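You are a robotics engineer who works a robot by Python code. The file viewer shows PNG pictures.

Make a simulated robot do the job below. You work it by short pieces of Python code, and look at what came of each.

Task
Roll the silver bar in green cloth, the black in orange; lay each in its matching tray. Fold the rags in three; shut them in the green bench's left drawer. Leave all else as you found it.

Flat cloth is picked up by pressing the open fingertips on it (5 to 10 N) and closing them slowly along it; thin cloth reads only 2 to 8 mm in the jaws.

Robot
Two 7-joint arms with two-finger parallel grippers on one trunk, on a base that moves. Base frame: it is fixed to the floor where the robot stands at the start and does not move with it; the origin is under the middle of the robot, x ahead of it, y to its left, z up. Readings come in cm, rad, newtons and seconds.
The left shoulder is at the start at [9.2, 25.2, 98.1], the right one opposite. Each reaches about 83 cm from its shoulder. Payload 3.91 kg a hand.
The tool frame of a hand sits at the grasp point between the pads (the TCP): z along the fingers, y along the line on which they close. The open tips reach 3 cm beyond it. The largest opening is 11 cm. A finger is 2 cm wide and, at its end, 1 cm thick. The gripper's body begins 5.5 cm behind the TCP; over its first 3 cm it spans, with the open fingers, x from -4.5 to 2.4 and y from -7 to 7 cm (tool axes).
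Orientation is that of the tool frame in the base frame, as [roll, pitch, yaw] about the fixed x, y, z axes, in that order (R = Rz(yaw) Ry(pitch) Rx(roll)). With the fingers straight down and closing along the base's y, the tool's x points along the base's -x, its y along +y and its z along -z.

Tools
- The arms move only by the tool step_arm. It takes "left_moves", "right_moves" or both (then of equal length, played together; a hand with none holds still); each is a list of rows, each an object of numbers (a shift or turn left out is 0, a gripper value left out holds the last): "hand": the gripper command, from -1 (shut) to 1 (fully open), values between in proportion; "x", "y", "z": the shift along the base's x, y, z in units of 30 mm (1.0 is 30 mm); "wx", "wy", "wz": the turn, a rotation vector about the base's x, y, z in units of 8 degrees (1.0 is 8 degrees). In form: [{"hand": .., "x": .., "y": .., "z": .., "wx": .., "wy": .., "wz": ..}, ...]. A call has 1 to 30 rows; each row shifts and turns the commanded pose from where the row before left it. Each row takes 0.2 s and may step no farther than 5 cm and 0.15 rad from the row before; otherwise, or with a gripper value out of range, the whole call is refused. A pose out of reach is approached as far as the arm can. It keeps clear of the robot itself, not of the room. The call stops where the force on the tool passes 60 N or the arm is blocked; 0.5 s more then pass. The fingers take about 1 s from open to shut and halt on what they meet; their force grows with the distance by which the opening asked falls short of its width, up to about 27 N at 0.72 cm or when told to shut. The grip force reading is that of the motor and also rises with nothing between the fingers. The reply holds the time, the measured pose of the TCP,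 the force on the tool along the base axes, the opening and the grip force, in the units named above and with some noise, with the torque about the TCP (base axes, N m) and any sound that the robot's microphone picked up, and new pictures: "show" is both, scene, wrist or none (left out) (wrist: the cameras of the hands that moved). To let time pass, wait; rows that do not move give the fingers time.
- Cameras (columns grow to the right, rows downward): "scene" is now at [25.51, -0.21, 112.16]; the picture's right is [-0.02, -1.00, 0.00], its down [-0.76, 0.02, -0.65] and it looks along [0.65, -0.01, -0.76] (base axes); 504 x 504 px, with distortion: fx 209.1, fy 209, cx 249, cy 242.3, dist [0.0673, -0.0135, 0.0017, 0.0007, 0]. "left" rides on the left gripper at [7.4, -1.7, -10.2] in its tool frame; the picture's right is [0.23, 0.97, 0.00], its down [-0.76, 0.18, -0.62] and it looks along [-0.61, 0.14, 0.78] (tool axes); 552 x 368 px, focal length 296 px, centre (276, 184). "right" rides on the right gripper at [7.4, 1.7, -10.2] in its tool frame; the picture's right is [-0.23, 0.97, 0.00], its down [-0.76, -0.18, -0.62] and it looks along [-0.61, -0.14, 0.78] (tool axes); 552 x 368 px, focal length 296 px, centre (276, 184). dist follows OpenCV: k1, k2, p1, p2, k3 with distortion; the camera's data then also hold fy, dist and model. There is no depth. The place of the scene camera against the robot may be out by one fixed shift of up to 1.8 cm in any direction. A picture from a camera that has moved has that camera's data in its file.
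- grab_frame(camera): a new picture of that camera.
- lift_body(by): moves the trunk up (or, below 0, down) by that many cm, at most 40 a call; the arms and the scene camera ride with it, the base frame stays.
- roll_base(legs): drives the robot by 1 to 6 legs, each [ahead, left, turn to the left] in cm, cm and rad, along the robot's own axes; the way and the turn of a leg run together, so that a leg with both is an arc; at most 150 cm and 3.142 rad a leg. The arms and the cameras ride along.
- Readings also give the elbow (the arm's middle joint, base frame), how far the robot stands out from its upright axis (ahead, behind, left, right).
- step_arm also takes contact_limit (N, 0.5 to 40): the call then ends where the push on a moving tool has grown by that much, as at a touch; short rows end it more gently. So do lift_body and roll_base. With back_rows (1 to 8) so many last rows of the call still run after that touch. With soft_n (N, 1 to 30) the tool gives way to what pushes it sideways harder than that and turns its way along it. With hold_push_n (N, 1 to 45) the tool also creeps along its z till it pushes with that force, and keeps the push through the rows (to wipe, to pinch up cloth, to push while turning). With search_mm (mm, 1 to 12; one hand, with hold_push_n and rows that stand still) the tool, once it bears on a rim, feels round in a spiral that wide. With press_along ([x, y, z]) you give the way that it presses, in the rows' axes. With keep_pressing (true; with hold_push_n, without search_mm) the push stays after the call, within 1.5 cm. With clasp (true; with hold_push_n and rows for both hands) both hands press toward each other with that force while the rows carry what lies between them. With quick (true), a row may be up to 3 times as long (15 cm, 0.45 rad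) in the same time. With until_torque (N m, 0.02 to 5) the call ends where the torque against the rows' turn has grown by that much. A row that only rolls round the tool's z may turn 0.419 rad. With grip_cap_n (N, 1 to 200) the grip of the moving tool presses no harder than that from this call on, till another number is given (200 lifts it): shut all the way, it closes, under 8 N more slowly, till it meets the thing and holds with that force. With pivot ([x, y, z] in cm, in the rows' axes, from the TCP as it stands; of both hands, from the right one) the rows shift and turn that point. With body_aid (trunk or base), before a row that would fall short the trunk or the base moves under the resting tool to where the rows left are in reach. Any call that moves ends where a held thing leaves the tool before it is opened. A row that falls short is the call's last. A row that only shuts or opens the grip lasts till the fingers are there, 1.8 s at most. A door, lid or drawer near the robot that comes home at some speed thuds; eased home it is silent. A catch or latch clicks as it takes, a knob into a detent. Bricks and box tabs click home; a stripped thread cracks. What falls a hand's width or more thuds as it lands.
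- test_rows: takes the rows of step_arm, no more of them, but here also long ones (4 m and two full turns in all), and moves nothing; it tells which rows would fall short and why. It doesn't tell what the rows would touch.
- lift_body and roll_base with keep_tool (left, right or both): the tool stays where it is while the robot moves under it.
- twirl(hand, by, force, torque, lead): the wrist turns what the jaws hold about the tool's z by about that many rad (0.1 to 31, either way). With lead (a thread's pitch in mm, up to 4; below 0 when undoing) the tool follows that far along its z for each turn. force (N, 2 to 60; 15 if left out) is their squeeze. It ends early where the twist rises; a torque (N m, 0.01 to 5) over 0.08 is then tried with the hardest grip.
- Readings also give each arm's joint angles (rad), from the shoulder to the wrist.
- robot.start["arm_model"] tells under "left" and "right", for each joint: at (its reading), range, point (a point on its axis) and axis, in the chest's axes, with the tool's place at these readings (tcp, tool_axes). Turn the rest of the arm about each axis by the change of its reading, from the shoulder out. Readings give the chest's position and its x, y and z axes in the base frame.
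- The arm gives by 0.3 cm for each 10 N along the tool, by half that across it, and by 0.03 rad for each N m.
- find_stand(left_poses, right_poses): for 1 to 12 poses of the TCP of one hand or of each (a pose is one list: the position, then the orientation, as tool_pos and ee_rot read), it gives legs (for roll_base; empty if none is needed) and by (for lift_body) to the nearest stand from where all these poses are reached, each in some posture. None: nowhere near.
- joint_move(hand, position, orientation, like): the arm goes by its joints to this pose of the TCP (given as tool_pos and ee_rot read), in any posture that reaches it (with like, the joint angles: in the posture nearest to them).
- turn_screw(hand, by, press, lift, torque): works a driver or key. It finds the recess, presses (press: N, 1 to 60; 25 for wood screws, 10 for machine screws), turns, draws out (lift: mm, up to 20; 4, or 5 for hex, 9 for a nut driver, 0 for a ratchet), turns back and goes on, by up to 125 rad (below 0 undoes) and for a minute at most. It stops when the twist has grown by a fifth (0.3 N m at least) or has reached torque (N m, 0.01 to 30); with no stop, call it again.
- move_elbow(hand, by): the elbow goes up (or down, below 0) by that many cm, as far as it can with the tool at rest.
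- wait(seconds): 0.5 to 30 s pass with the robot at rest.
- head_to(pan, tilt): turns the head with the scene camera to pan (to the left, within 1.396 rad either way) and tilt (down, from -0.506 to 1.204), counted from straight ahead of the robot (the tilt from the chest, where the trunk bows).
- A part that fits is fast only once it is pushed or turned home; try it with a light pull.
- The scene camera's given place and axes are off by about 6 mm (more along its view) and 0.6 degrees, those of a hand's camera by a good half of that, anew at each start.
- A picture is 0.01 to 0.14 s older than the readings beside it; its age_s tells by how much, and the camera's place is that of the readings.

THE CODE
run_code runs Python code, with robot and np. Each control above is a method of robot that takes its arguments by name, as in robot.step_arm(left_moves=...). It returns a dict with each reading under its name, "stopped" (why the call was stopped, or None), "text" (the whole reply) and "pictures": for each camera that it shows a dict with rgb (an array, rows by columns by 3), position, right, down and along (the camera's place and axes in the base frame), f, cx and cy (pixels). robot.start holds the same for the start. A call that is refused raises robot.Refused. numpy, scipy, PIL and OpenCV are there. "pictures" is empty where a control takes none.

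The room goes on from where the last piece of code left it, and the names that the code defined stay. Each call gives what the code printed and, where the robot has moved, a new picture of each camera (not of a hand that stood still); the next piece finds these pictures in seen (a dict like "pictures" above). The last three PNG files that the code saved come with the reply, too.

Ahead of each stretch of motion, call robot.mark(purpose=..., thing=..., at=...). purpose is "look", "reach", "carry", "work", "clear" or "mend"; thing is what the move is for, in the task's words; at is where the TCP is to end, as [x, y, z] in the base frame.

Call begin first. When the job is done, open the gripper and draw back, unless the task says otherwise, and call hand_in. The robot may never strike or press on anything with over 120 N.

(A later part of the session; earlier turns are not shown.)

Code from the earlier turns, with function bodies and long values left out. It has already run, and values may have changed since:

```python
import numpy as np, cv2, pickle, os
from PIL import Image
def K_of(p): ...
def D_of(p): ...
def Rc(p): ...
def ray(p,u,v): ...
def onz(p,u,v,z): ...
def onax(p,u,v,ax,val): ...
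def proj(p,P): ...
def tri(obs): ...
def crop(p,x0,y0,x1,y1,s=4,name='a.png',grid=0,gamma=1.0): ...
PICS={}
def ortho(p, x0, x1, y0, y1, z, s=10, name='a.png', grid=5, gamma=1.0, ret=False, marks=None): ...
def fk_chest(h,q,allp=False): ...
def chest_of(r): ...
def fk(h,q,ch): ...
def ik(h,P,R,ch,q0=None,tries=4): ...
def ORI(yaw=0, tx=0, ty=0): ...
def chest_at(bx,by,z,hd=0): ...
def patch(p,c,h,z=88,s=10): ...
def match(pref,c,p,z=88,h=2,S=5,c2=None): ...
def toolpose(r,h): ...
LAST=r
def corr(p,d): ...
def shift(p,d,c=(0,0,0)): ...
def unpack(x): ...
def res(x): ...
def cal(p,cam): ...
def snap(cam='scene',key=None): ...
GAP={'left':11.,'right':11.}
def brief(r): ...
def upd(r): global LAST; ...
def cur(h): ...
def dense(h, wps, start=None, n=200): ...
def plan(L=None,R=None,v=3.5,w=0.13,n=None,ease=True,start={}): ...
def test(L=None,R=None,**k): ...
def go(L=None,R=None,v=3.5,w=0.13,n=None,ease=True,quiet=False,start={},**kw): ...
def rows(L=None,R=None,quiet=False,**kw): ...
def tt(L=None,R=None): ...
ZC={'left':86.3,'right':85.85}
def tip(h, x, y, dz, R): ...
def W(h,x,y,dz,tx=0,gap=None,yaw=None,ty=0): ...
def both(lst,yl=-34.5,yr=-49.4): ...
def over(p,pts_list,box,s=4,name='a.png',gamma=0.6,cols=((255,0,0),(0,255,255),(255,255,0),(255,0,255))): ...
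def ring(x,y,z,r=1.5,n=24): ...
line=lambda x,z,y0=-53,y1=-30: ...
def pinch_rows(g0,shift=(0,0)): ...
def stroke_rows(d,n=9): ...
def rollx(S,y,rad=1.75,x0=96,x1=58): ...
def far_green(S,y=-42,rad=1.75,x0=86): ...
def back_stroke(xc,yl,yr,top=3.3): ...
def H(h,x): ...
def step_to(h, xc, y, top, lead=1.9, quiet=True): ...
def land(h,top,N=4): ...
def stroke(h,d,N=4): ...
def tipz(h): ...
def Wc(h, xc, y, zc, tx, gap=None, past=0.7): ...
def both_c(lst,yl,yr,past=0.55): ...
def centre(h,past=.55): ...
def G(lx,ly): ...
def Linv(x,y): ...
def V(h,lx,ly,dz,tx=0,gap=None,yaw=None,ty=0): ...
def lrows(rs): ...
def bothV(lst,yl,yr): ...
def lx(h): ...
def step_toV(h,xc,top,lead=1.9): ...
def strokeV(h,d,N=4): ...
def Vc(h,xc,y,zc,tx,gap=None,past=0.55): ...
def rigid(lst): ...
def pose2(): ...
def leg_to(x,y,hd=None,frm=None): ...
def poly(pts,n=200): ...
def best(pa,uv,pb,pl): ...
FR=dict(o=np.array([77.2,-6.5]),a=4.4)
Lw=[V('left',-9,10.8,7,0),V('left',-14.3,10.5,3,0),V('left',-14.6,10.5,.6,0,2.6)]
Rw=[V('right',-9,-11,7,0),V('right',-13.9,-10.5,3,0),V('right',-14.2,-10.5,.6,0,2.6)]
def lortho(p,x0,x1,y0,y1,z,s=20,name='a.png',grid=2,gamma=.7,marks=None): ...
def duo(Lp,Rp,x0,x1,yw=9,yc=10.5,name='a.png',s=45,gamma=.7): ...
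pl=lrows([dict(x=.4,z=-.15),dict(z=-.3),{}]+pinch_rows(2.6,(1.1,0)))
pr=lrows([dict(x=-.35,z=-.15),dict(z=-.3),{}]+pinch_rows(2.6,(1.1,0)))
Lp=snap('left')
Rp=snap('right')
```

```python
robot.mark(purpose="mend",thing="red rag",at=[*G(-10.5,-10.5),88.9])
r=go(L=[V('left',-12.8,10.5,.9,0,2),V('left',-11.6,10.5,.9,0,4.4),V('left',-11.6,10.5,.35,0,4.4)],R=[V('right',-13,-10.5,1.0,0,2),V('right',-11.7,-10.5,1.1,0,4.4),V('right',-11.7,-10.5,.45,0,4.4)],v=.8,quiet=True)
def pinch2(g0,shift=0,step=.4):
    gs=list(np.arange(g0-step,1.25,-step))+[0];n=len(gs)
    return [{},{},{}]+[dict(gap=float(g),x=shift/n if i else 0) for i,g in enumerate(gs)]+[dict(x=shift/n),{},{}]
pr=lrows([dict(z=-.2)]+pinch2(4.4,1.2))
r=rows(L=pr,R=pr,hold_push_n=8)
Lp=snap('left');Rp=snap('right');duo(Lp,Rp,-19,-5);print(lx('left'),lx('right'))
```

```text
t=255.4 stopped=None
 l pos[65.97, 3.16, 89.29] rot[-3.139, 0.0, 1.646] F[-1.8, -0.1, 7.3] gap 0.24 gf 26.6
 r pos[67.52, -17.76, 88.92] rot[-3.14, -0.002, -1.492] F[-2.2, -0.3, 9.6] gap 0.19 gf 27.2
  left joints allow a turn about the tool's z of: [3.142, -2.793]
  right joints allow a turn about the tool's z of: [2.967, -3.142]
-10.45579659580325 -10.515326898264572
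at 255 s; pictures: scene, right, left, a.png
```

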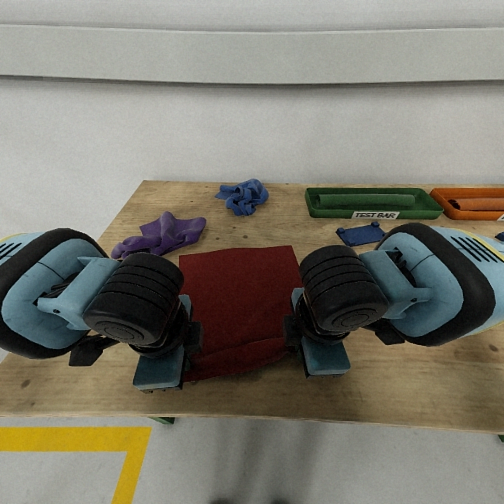

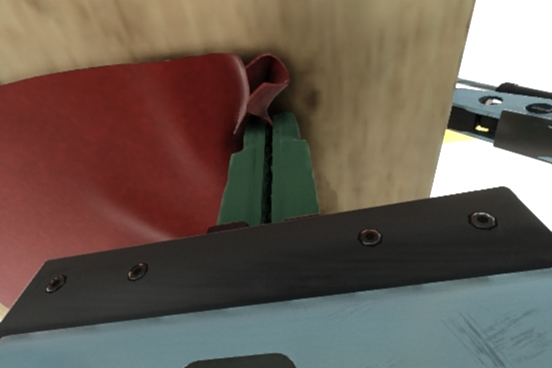

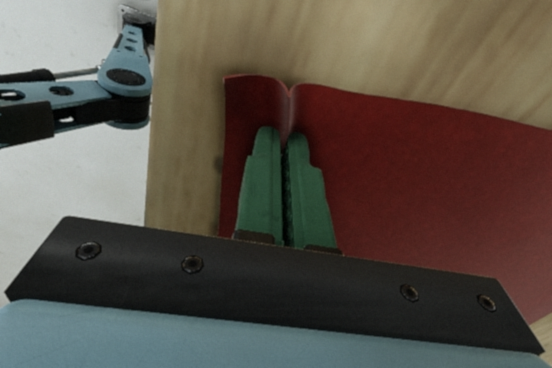

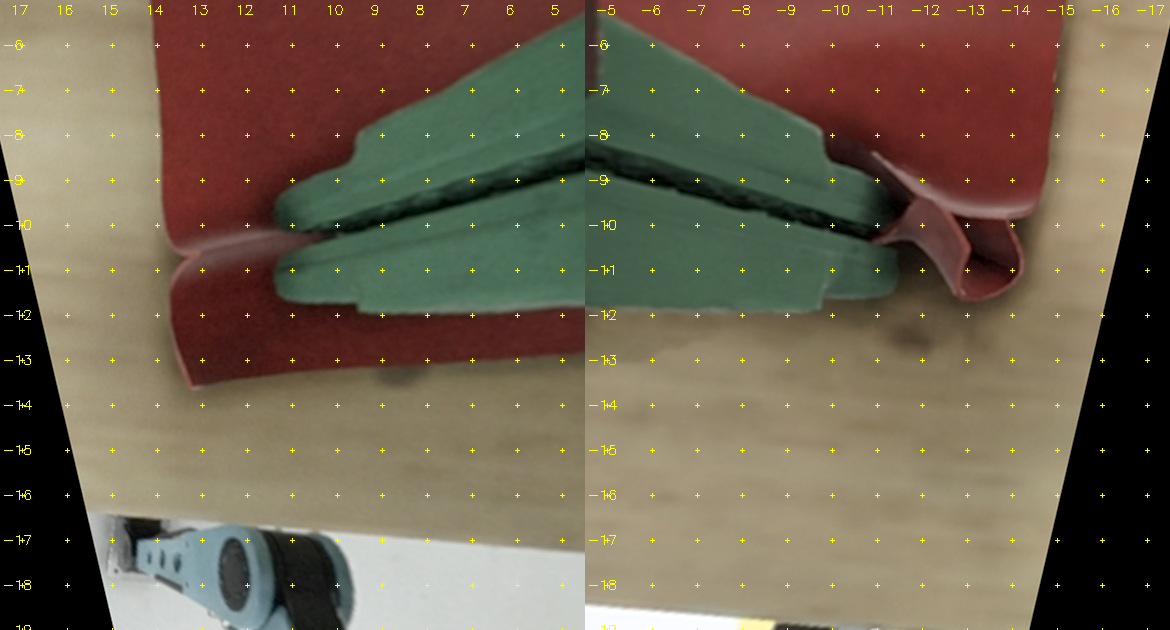

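```python
S=snap('scene');lortho(S,-20,20,-20,20,86.25,25,'c.png',2,0.6)
crop(Rp,170,30,330,170,7,'b.png',20,0.55);crop(Lp,200,50,360,190,7,'a.png',20,0.55)
```

```text
at 255 s; pictures: c.png, b.png, a.png
```

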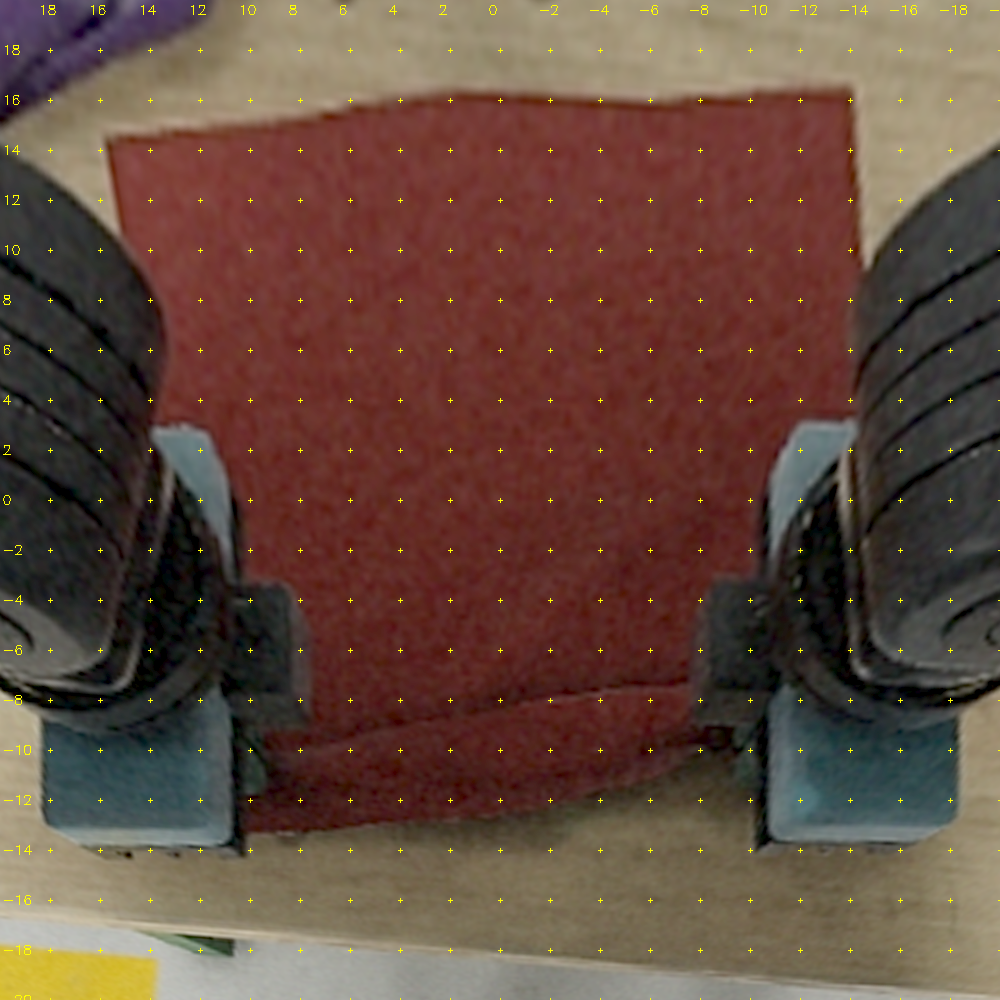

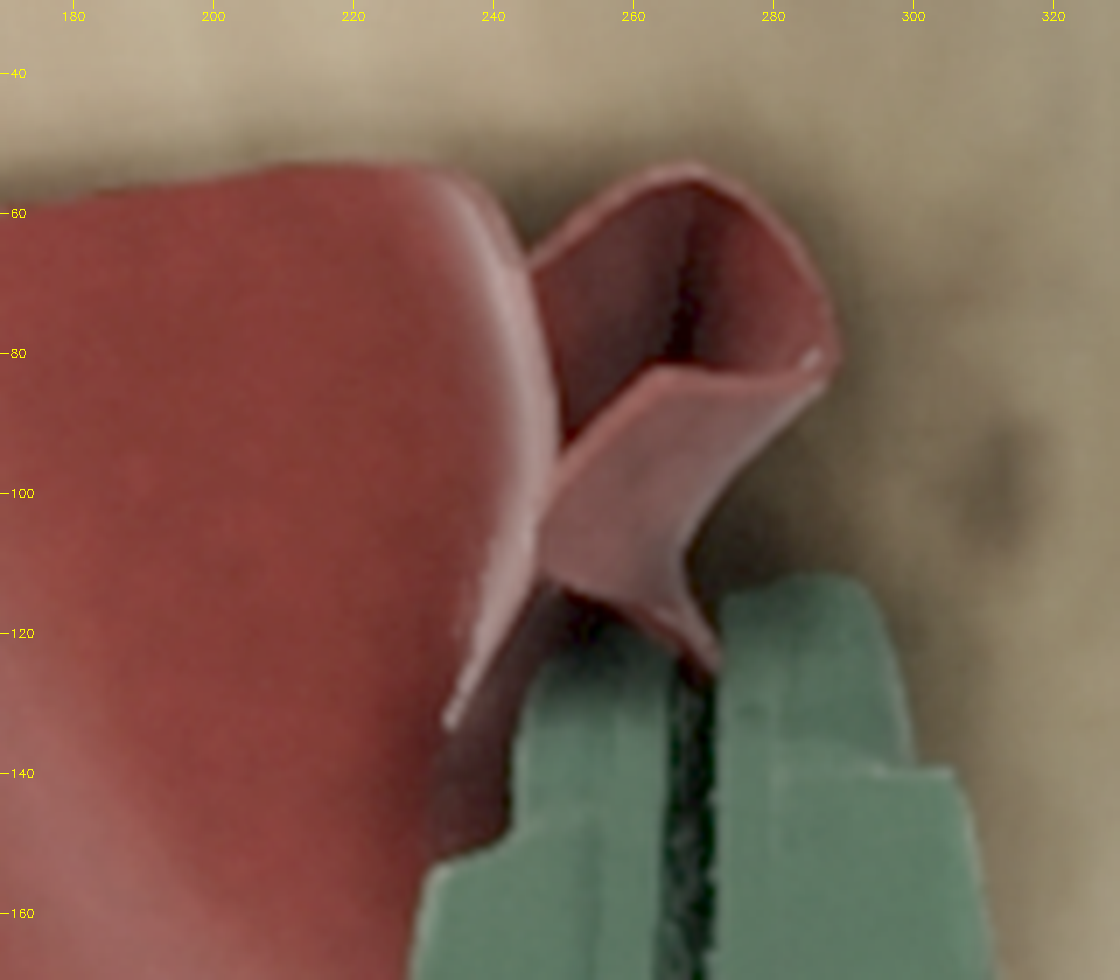

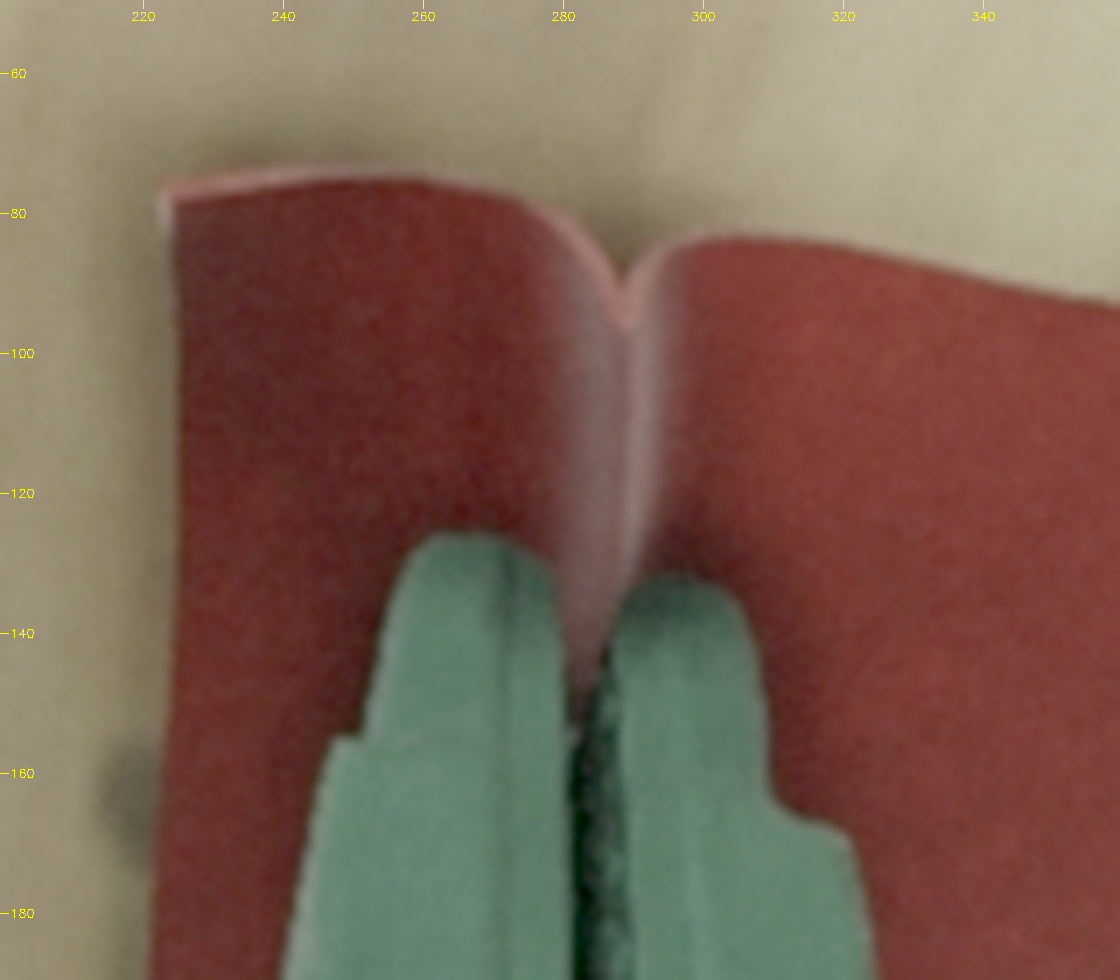

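```python
import inspect
print(FR, ZC, GAP)
brief(LAST)
```

```text
{'o': array([77.2, -6.5]), 'a': 4.4} {'left': 86.3, 'right': 85.85} {'left': 0.0, 'right': 0.0}
t=255.4 stopped=None
 l pos[65.97, 3.16, 89.29] rot[-3.139, 0.0, 1.646] F[-1.8, -0.1, 7.3] gap 0.24 gf 26.6
 r pos[67.52, -17.76, 88.92] rot[-3.14, -0.002, -1.492] F[-2.2, -0.3, 9.6] gap 0.19 gf 27.2
  left joints allow a turn about the tool's z of: [3.142, -2.793]
  right joints allow a turn about the tool's z of: [2.967, -3.142]
at 255 s; pictures: none, as the robot has not moved
```

```python
S=snap('scene','s_r0');Lp=snap('left');Rp=snap('right')
crop(S,0,0,504,504,2,'a.png',50)
Image.fromarray(np.vstack([Lp['rgb'],Rp['rgb']])).save('b.png')
lortho(S,-22,24,-24,24,86.2,18,'c.png',2,.7)
```

```text
at 255 s; pictures: a.png, b.png, c.png
```

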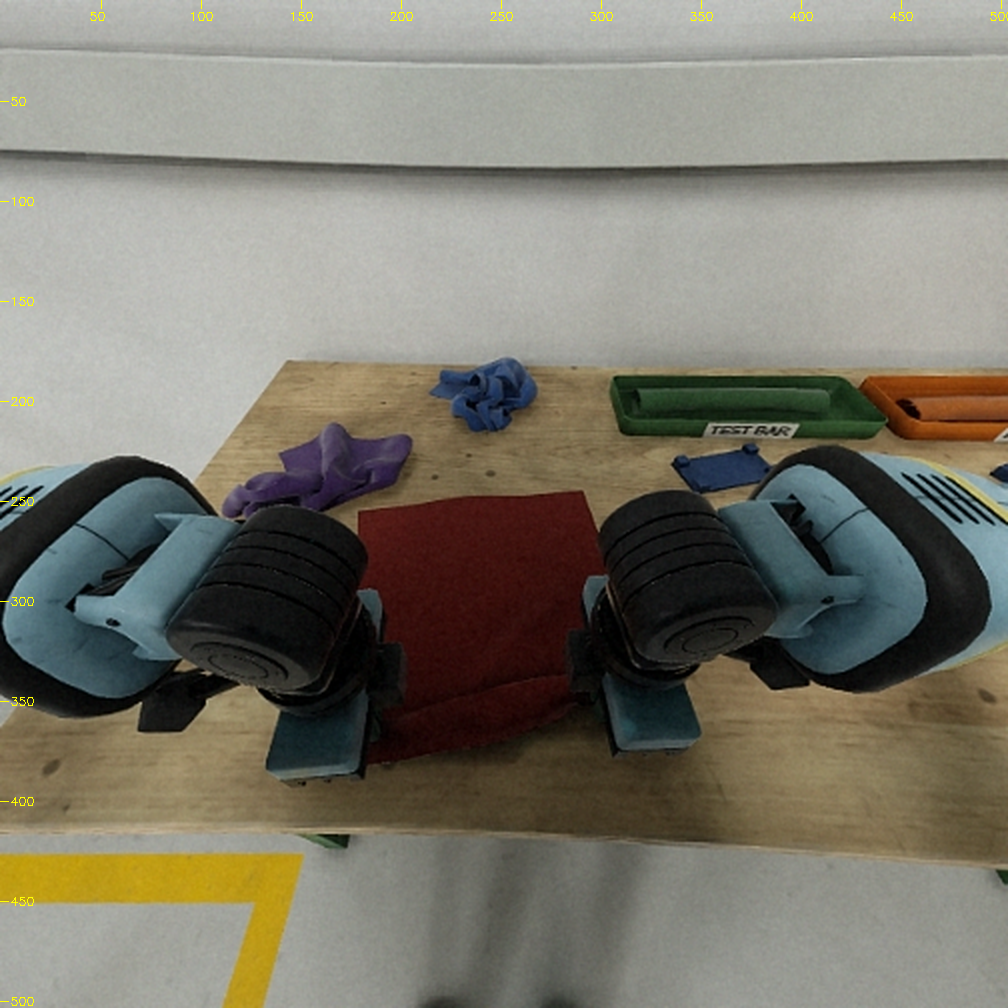

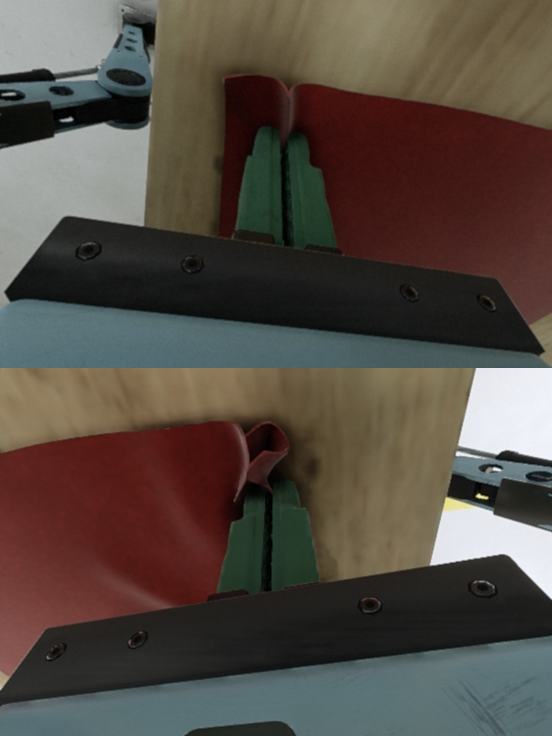

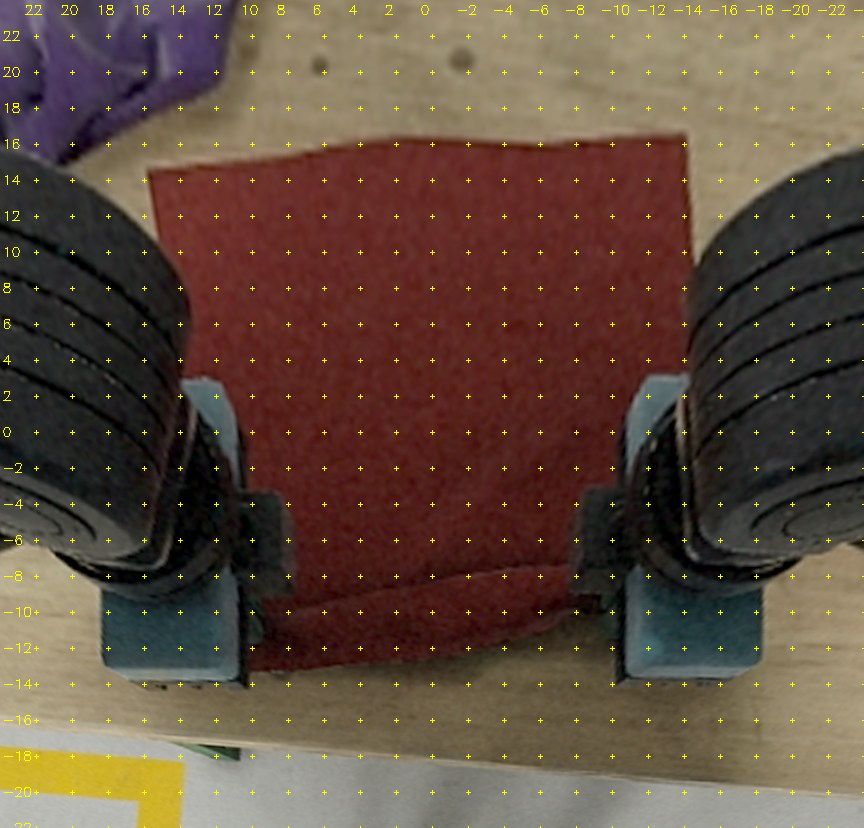

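```python
Lw=[V('left',-9.9,10.5,2.0,0),V('left',-8.0,10.55,3.6,-6),V('left',-5.5,10.7,3.4,-14)]
Rw=[V('right',-10.3,-10.4,3.6,0),V('right',-7.2,-10.1,7.0,-10),V('right',-1.8,-9.7,6.3,-24)]
Le=V('left',-3.2,10.9,1.2,-20);Re=V('right',3.0,-9.5,1.2,-32)
if 'every row' in tt(Lw+[Le],Rw+[Re]):
    robot.mark(purpose='work',thing='red rag: fold the near third over',at=[float(v) for v in Re[0]])
    go(Lw,Rw,v=1.6)
    S=snap('scene');Lp=snap('left');Rp=snap('right')
    Image.fromarray(np.vstack([Lp['rgb'],Rp['rgb']])).save('b.png')
    crop(S,130,200,370,420,4,'a.png',0,.7)
    lortho(S,-22,24,-24,24,86.2,18,'c.png',2,.7)
```

```text
6 rows: every row is in reach
t=258.1 stopped=None
 l pos[71.77, 3.87, 92.33] rot[-2.908, 0.002, 1.648] F[0.4, -0.2, 0.1] gap 0.24 gf 26.1
 r pos[77.43, -16.21, 94.56] rot[2.726, -0.002, -1.489] F[0.0, 0.7, -0.3] gap 0.19 gf 26.7
  left joints allow a turn about the tool's z of: [2.793, -3.142]
  right joints allow a turn about the tool's z of: [3.84, -2.618]
at 258 s; pictures: scene, right, left, b.png, a.png, c.png
```

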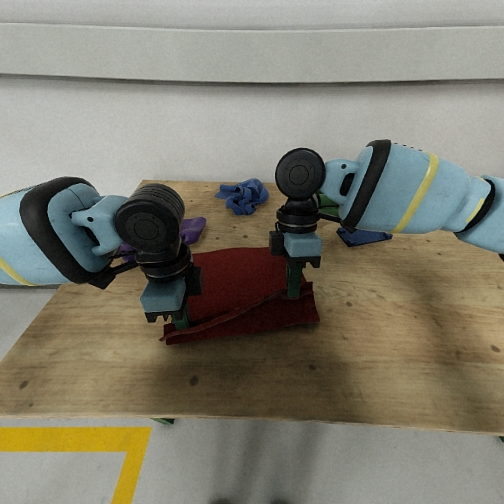

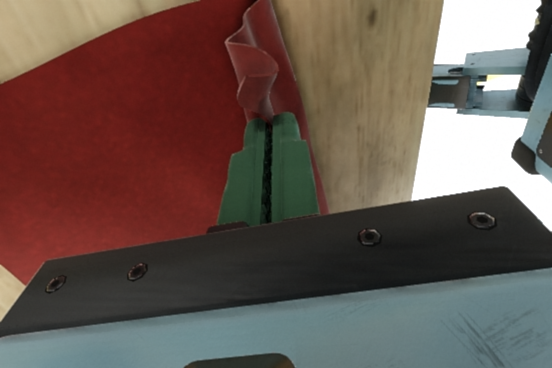

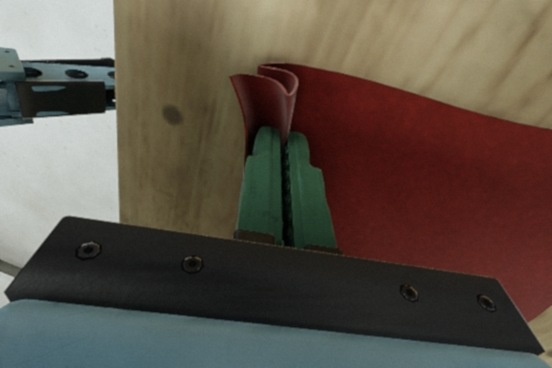

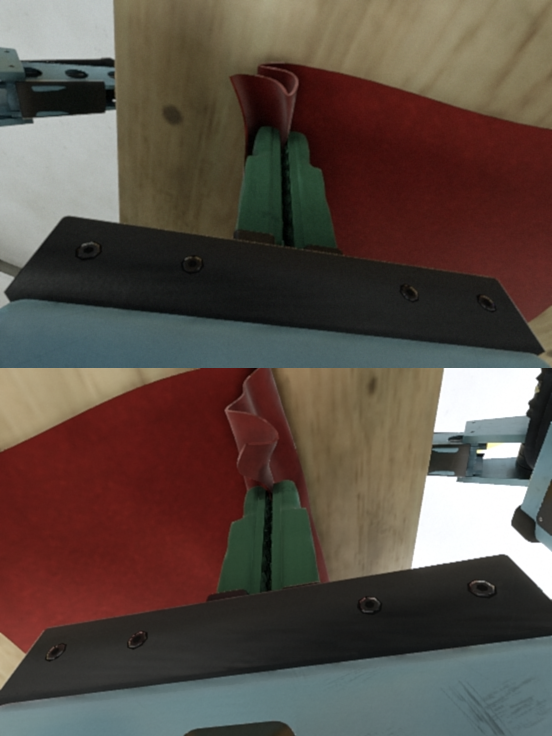

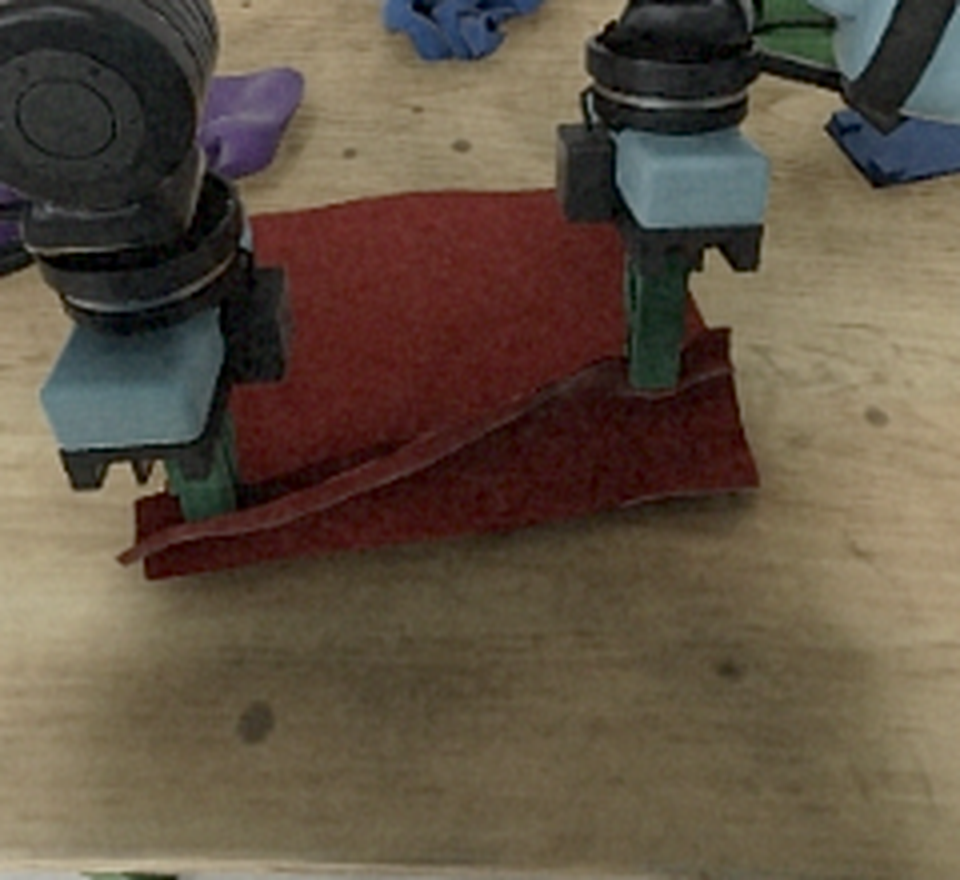

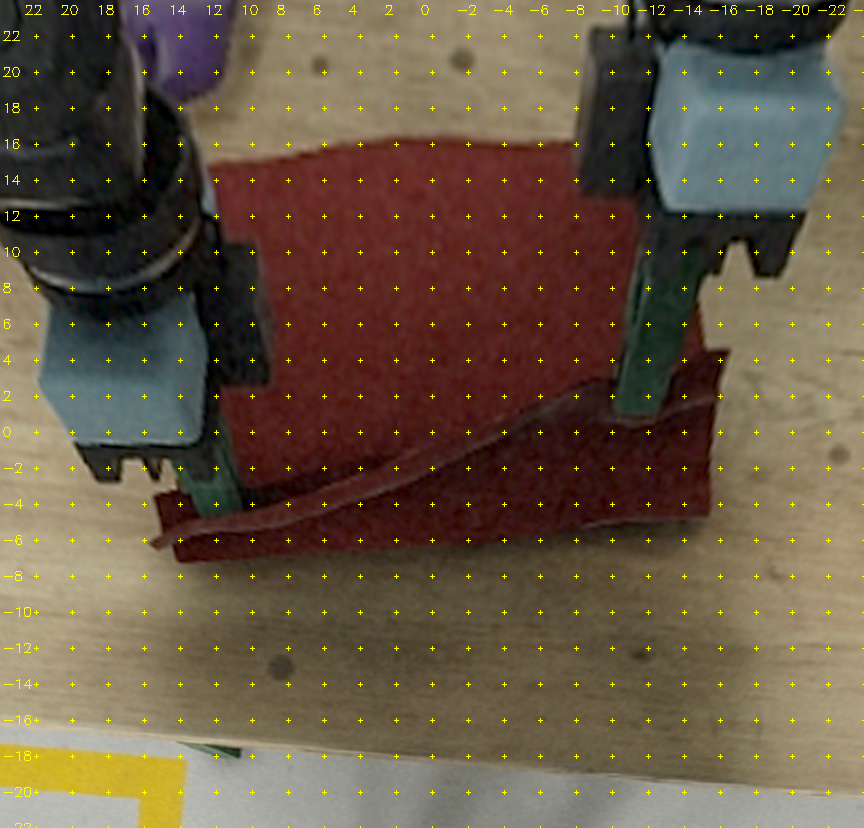

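```python
Lw=[V('left',-3.6,10.8,2.2,-24),V('left',-3.0,10.85,1.1,-30)]
Rw=[V('right',0.4,-9.6,3.8,-32),V('right',1.5,-9.55,1.1,-36)]
if 'every row' in tt(Lw,Rw):
    go(Lw,Rw,v=1.4,quiet=True)
    robot.mark(purpose='clear',thing='red rag',at=[float(v) for v in V('right',3,-9.5,6,-15)[0]])
    go([V('left',-2.9,10.85,1.7,-30,1.6),V('left',-2.2,10.85,3.5,-25,3.2),V('left',-1.5,10.85,6.5,-15,3.2)],
       [V('right',1.6,-9.55,1.7,-36,1.6),V('right',2.3,-9.55,3.5,-30,3.2),V('right',3,-9.55,6.5,-15,3.2)],v=1.2)
    S=snap('scene');Lp=snap('left');Rp=snap('right')
    Image.fromarray(np.vstack([Lp['rgb'],Rp['rgb']])).save('b.png')
    crop(S,130,200,370,420,4,'a.png',0,.7)
    lortho(S,-22,24,-24,24,86.4,18,'c.png',2,.7)
```

```text
3 rows: every row is in reach
t=261.9 stopped=None
 l pos[75.62, 4.31, 95.73] rot[-2.873, 0.0, 1.649] F[0.2, 0.1, -0.3] gap 3.29 gf 0.1
 r pos[81.77, -15.71, 95.17] rot[2.887, -0.002, -1.489] F[0.4, 0.2, -0.3] gap 3.08 gf 0.0
  left joints allow a turn about the tool's z of: [2.793, -3.665]
  right joints allow a turn about the tool's z of: [3.84, -2.443]
at 262 s; pictures: scene, right, left, b.png, a.png, c.png
```

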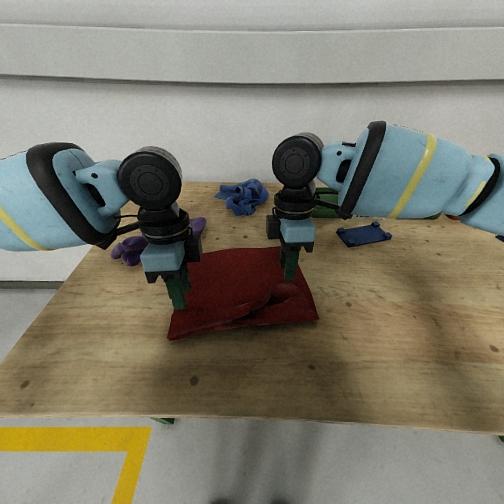

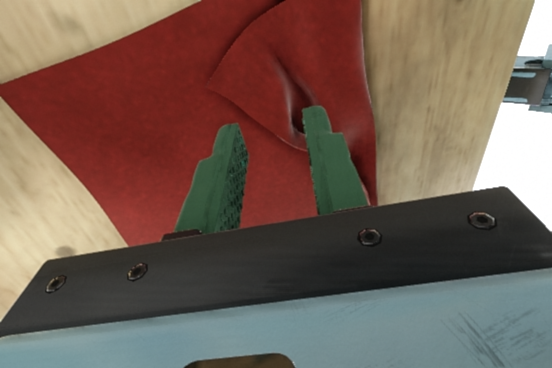

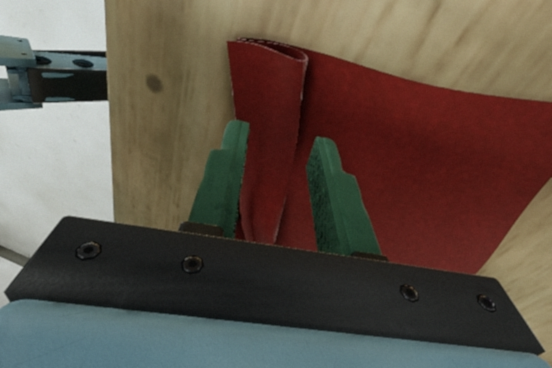

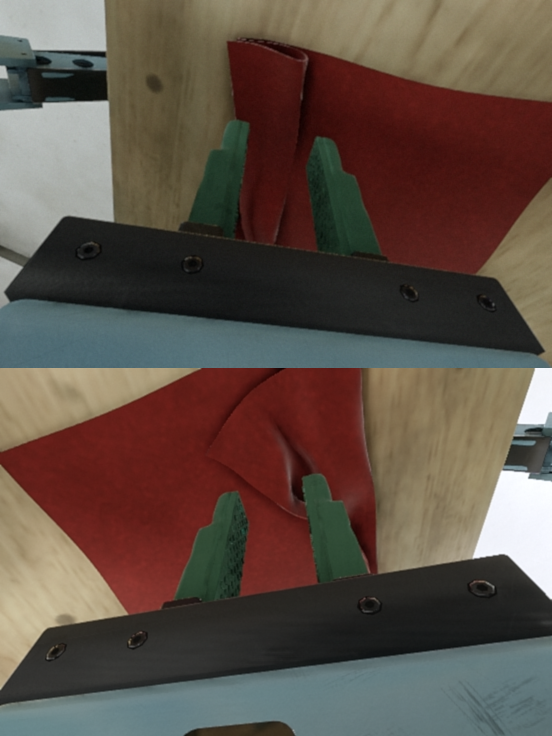

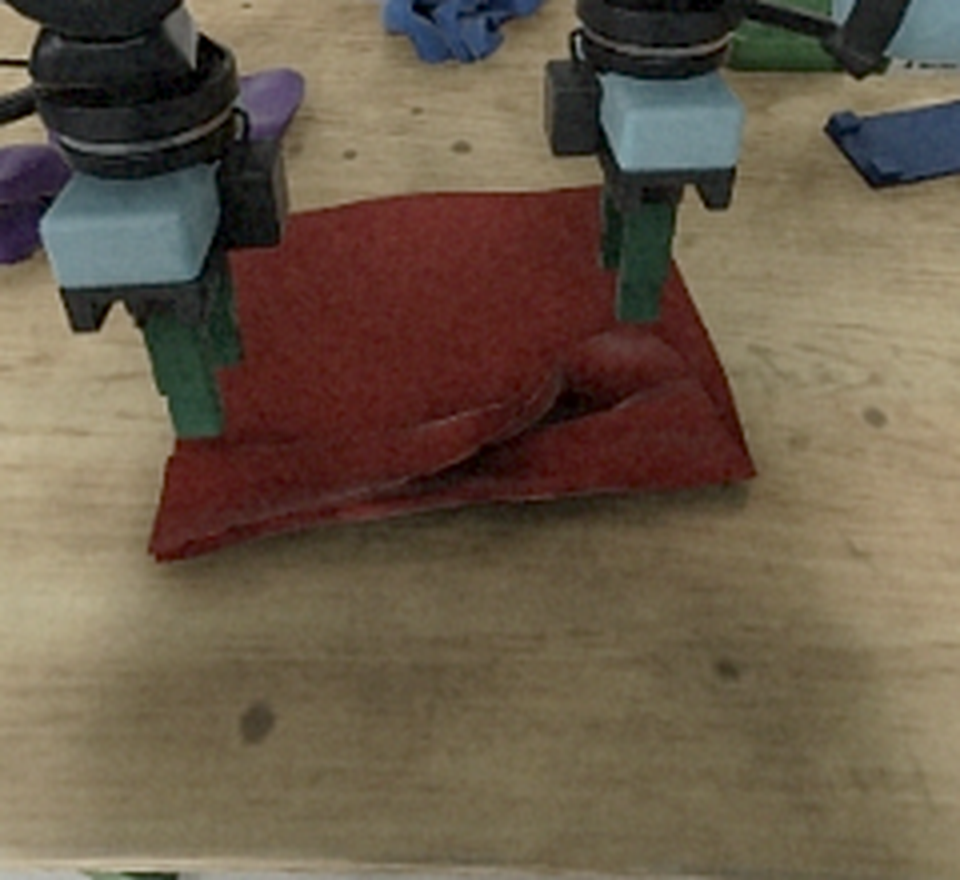

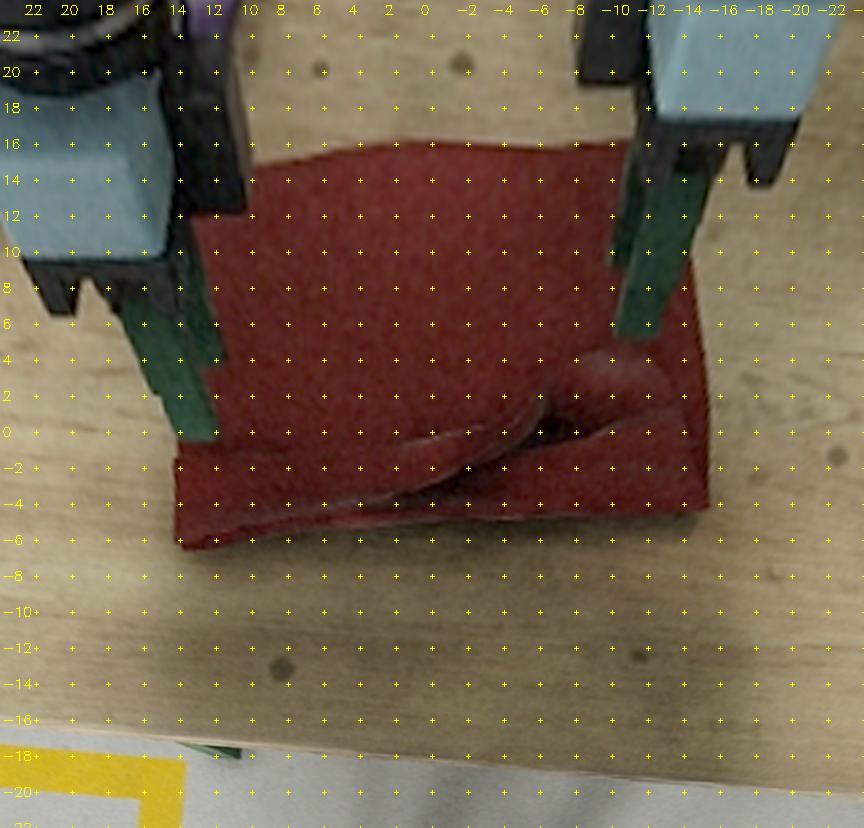

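```python
Image.fromarray(np.hstack([lortho(Lp,-9,9,2,19,ZC['left']+.4,36,None,1,.6),lortho(Rp,-9,9,-19,-2,ZC['right']+.4,36,None,1,.6)])).save('a.png')
crop(Rp,150,0,420,230,4,'b.png',0,.6)
```

```text
at 262 s; pictures: a.png, b.png
```

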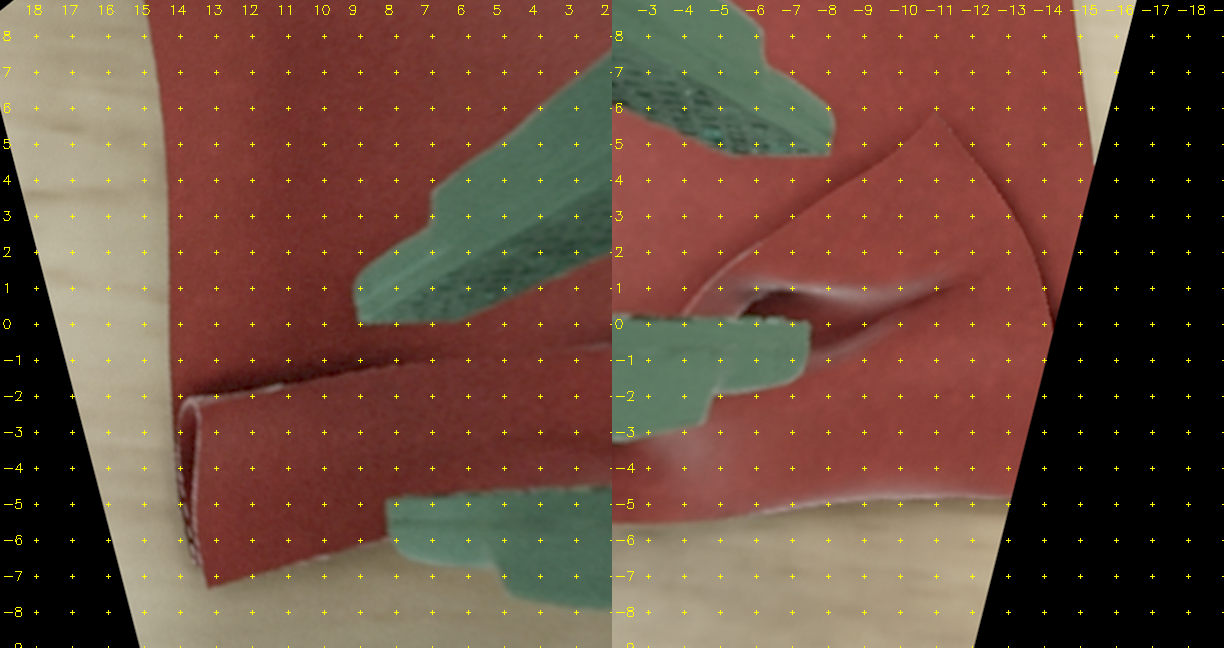

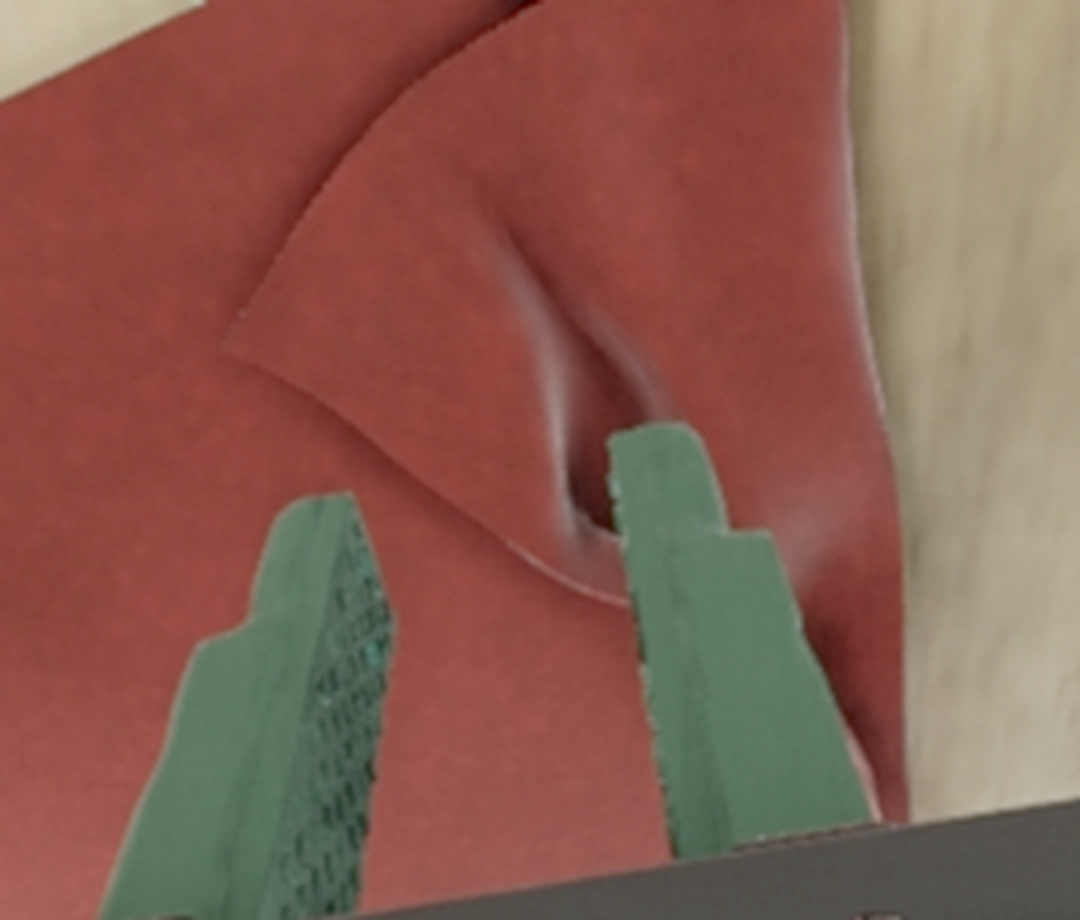

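```python
Lw=[V('left',-4.6,11,3.2,-6,0.6),V('left',-5.0,11,0.9,0,0)]
Rw=[V('right',3.2,-10.2,3.0,-5,0.6),V('right',3.2,-10.3,0.7,0,0)]
if 'every row' in tt(Lw,Rw):
    robot.mark(purpose='work',thing='red rag: smooth the folded flap',at=[float(v) for v in V('left',3.5,11.6,.5)[0]])
    go(Lw,Rw,v=1.8,quiet=True)
    n=10;wt=np.ones(n);wt[0]=wt[-1]=.4;wt[1]=wt[-2]=.8;wt/=wt.sum()
    r=rows(L=[{},{},{}]+lrows([dict(x=8.3*w_,y=.6*w_) for w_ in wt]),R=[{},{},{}]+lrows([dict(x=1.7*w_,y=-2.4*w_) for w_ in wt]),hold_push_n=2.5)
    print(tipz('left'),tipz('right'))
    S=snap('scene');Lp=snap('left');Rp=snap('right')
    Image.fromarray(np.vstack([Lp['rgb'],Rp['rgb']])).save('b.png')
    lortho(S,-22,24,-24,24,86.4,18,'c.png',2,.7)
```

```text
2 rows: every row is in reach
t=266.6 stopped=None
 l pos[79.49, 5.31, 89.56] rot[3.14, -0.002, 1.642] F[-1.0, -1.9, 2.7] gap 0.00 gf 21.0
 r pos[82.96, -18.72, 88.91] rot[3.136, 0.0, -1.494] F[-0.7, 2.0, 2.3] gap 0.00 gf 19.6
  left joints allow a turn about the tool's z of: [2.793, -3.316]
  right joints allow a turn about the tool's z of: [3.316, -2.618]
0.2600000000000051 0.060000000000002274
at 267 s; pictures: scene, right, left, b.png, c.png
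```

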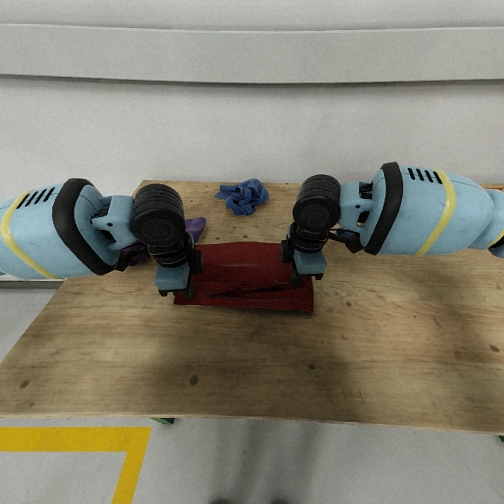

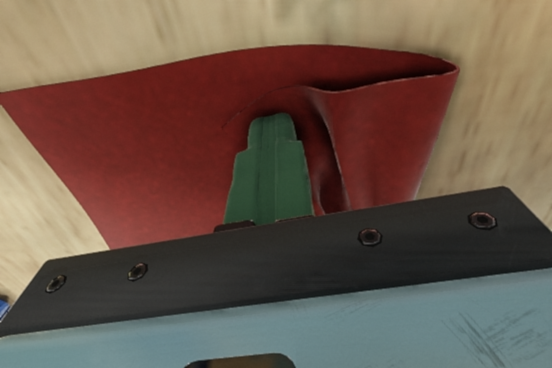

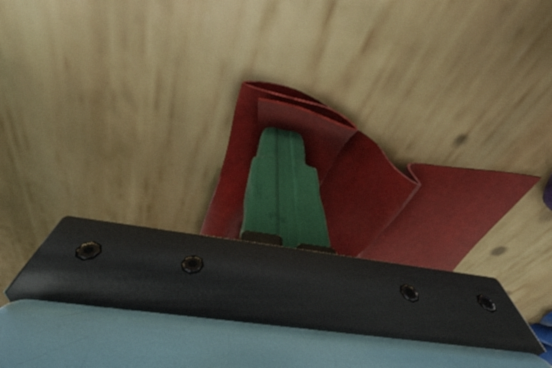

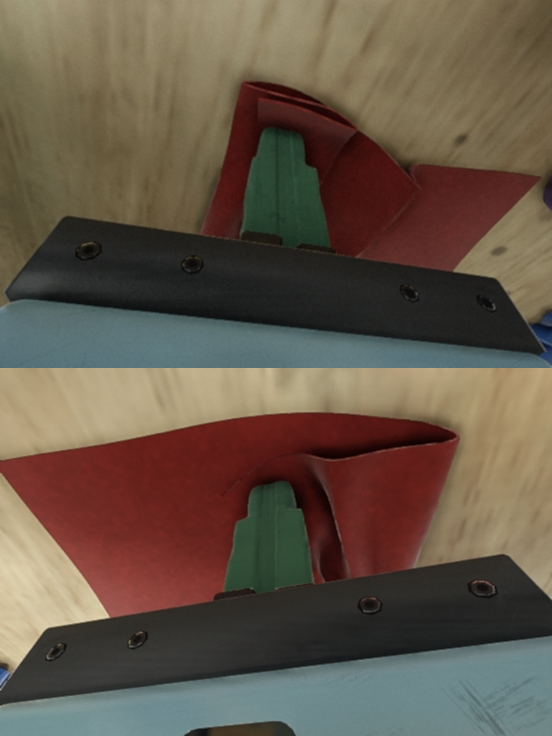

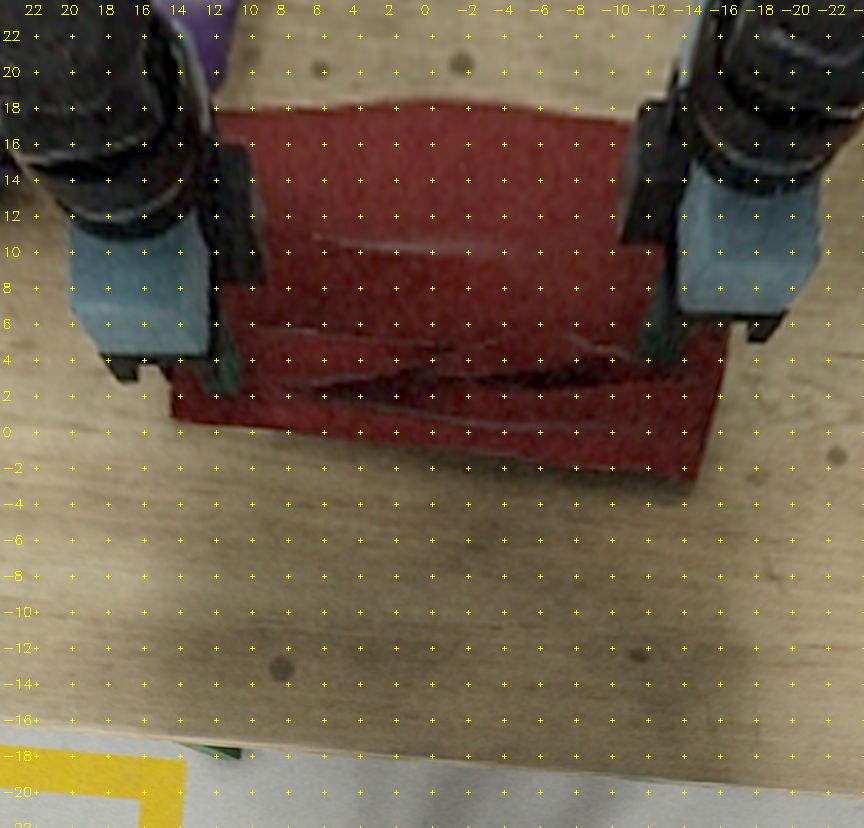

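```python
Image.fromarray(np.hstack([lortho(Lp,6,24,4,21,ZC['left'],36,None,1,.6),lortho(Rp,6,24,-21,-4,ZC['right'],36,None,1,.6)])).save('a.png')
print(Linv(*onz(Lp,(541,176),ZC['left'])[:2]),Linv(*onz(Rp,(0,93),ZC['right'])[:2]))
print(LAST['text'])
```

```text
Traceback (most recent call last):
  File "code96", line 2, in <module>
    print(Linv(*onz(Lp,(541,176),ZC['left'])[:2]),Linv(*onz(Rp,(0,93),ZC['right'])[:2]))
                ~~~^^^^^^^^^^^^^^^^^^^^^^^^^
TypeError: onz() missing 1 required positional argument: 'z'
at 267 s; pictures: a.png
```

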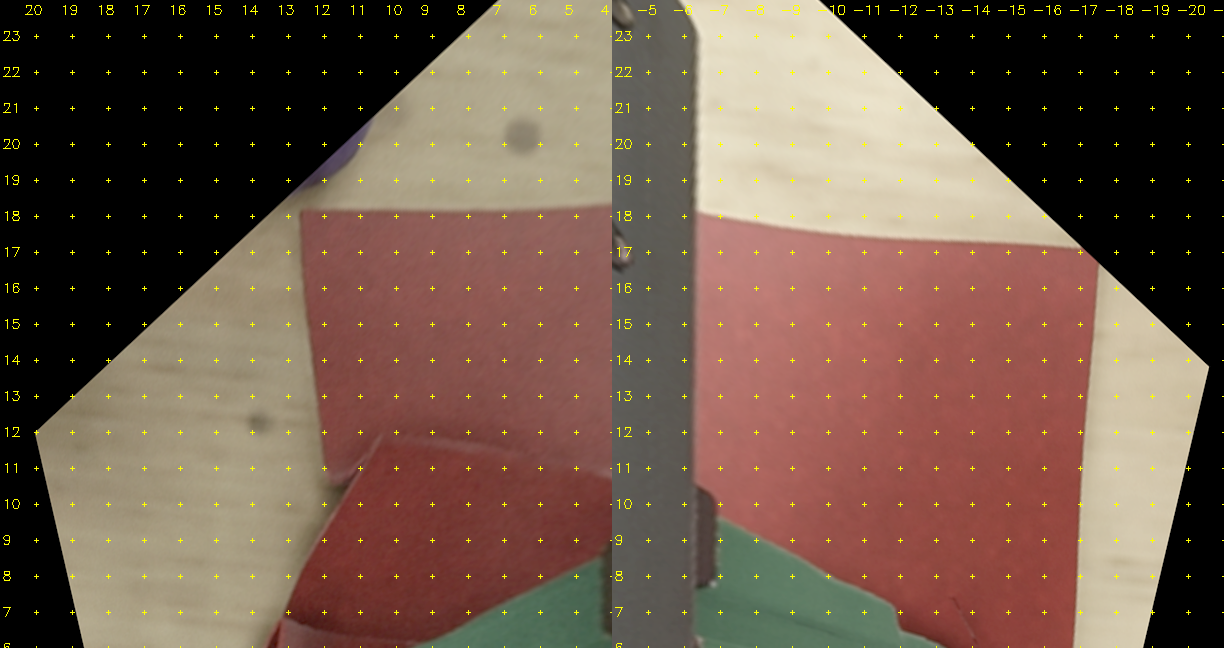

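```python
pl=Linv(*cur('left')[0][:2]);pr=Linv(*cur('right')[0][:2]);print(pl,pr)
Lw=[V('left',pl[0],pl[1],2.2,0,0),V('left',pl[0]+3.5,11,4.8,0,1.5),V('left',14.2,10,4.2,0,4.0),V('left',15.6,9.9,1.0,0,4.0)]
Rw=[V('right',pr[0],pr[1],2.2,0,0),V('right',pr[0]+3,-13.4,4.2,0,1.5),V('right',13.4,-14.7,3.8,0,4.0),V('right',14.6,-14.8,1.0,0,4.0)]
if 'every row' in tt(Lw,Rw):
    robot.mark(purpose='mend',thing='red rag: take it by the far corners',at=[float(v) for v in Lw[-1][0]])
    go(Lw,Rw,v=2.4)
    Lp=snap('left');Rp=snap('right')
    Image.fromarray(np.hstack([lortho(Lp,8,22,2,17,ZC['left'],40,None,1,.6),lortho(Rp,8,22,-22,-7,ZC['right'],40,None,1,.6)])).save('a.png')
```

```text
[ 3.19 11.6 ] [  4.81 -12.63]
4 rows: every row is in reach
t=269.5 stopped=None
 l pos[92.01, 4.58, 90.21] rot[3.136, 0.0, 1.651] F[0.1, 0.0, 0.1] gap 3.97 gf 0.1
 r pos[92.85, -20.22, 89.71] rot[3.141, -0.002, -1.496] F[0.2, 0.4, -0.2] gap 4.00 gf 0.1
  left joints allow a turn about the tool's z of: [2.443, -3.665]
  right joints allow a turn about the tool's z of: [3.665, -2.269]
at 269 s; pictures: scene, right, left, a.png
```

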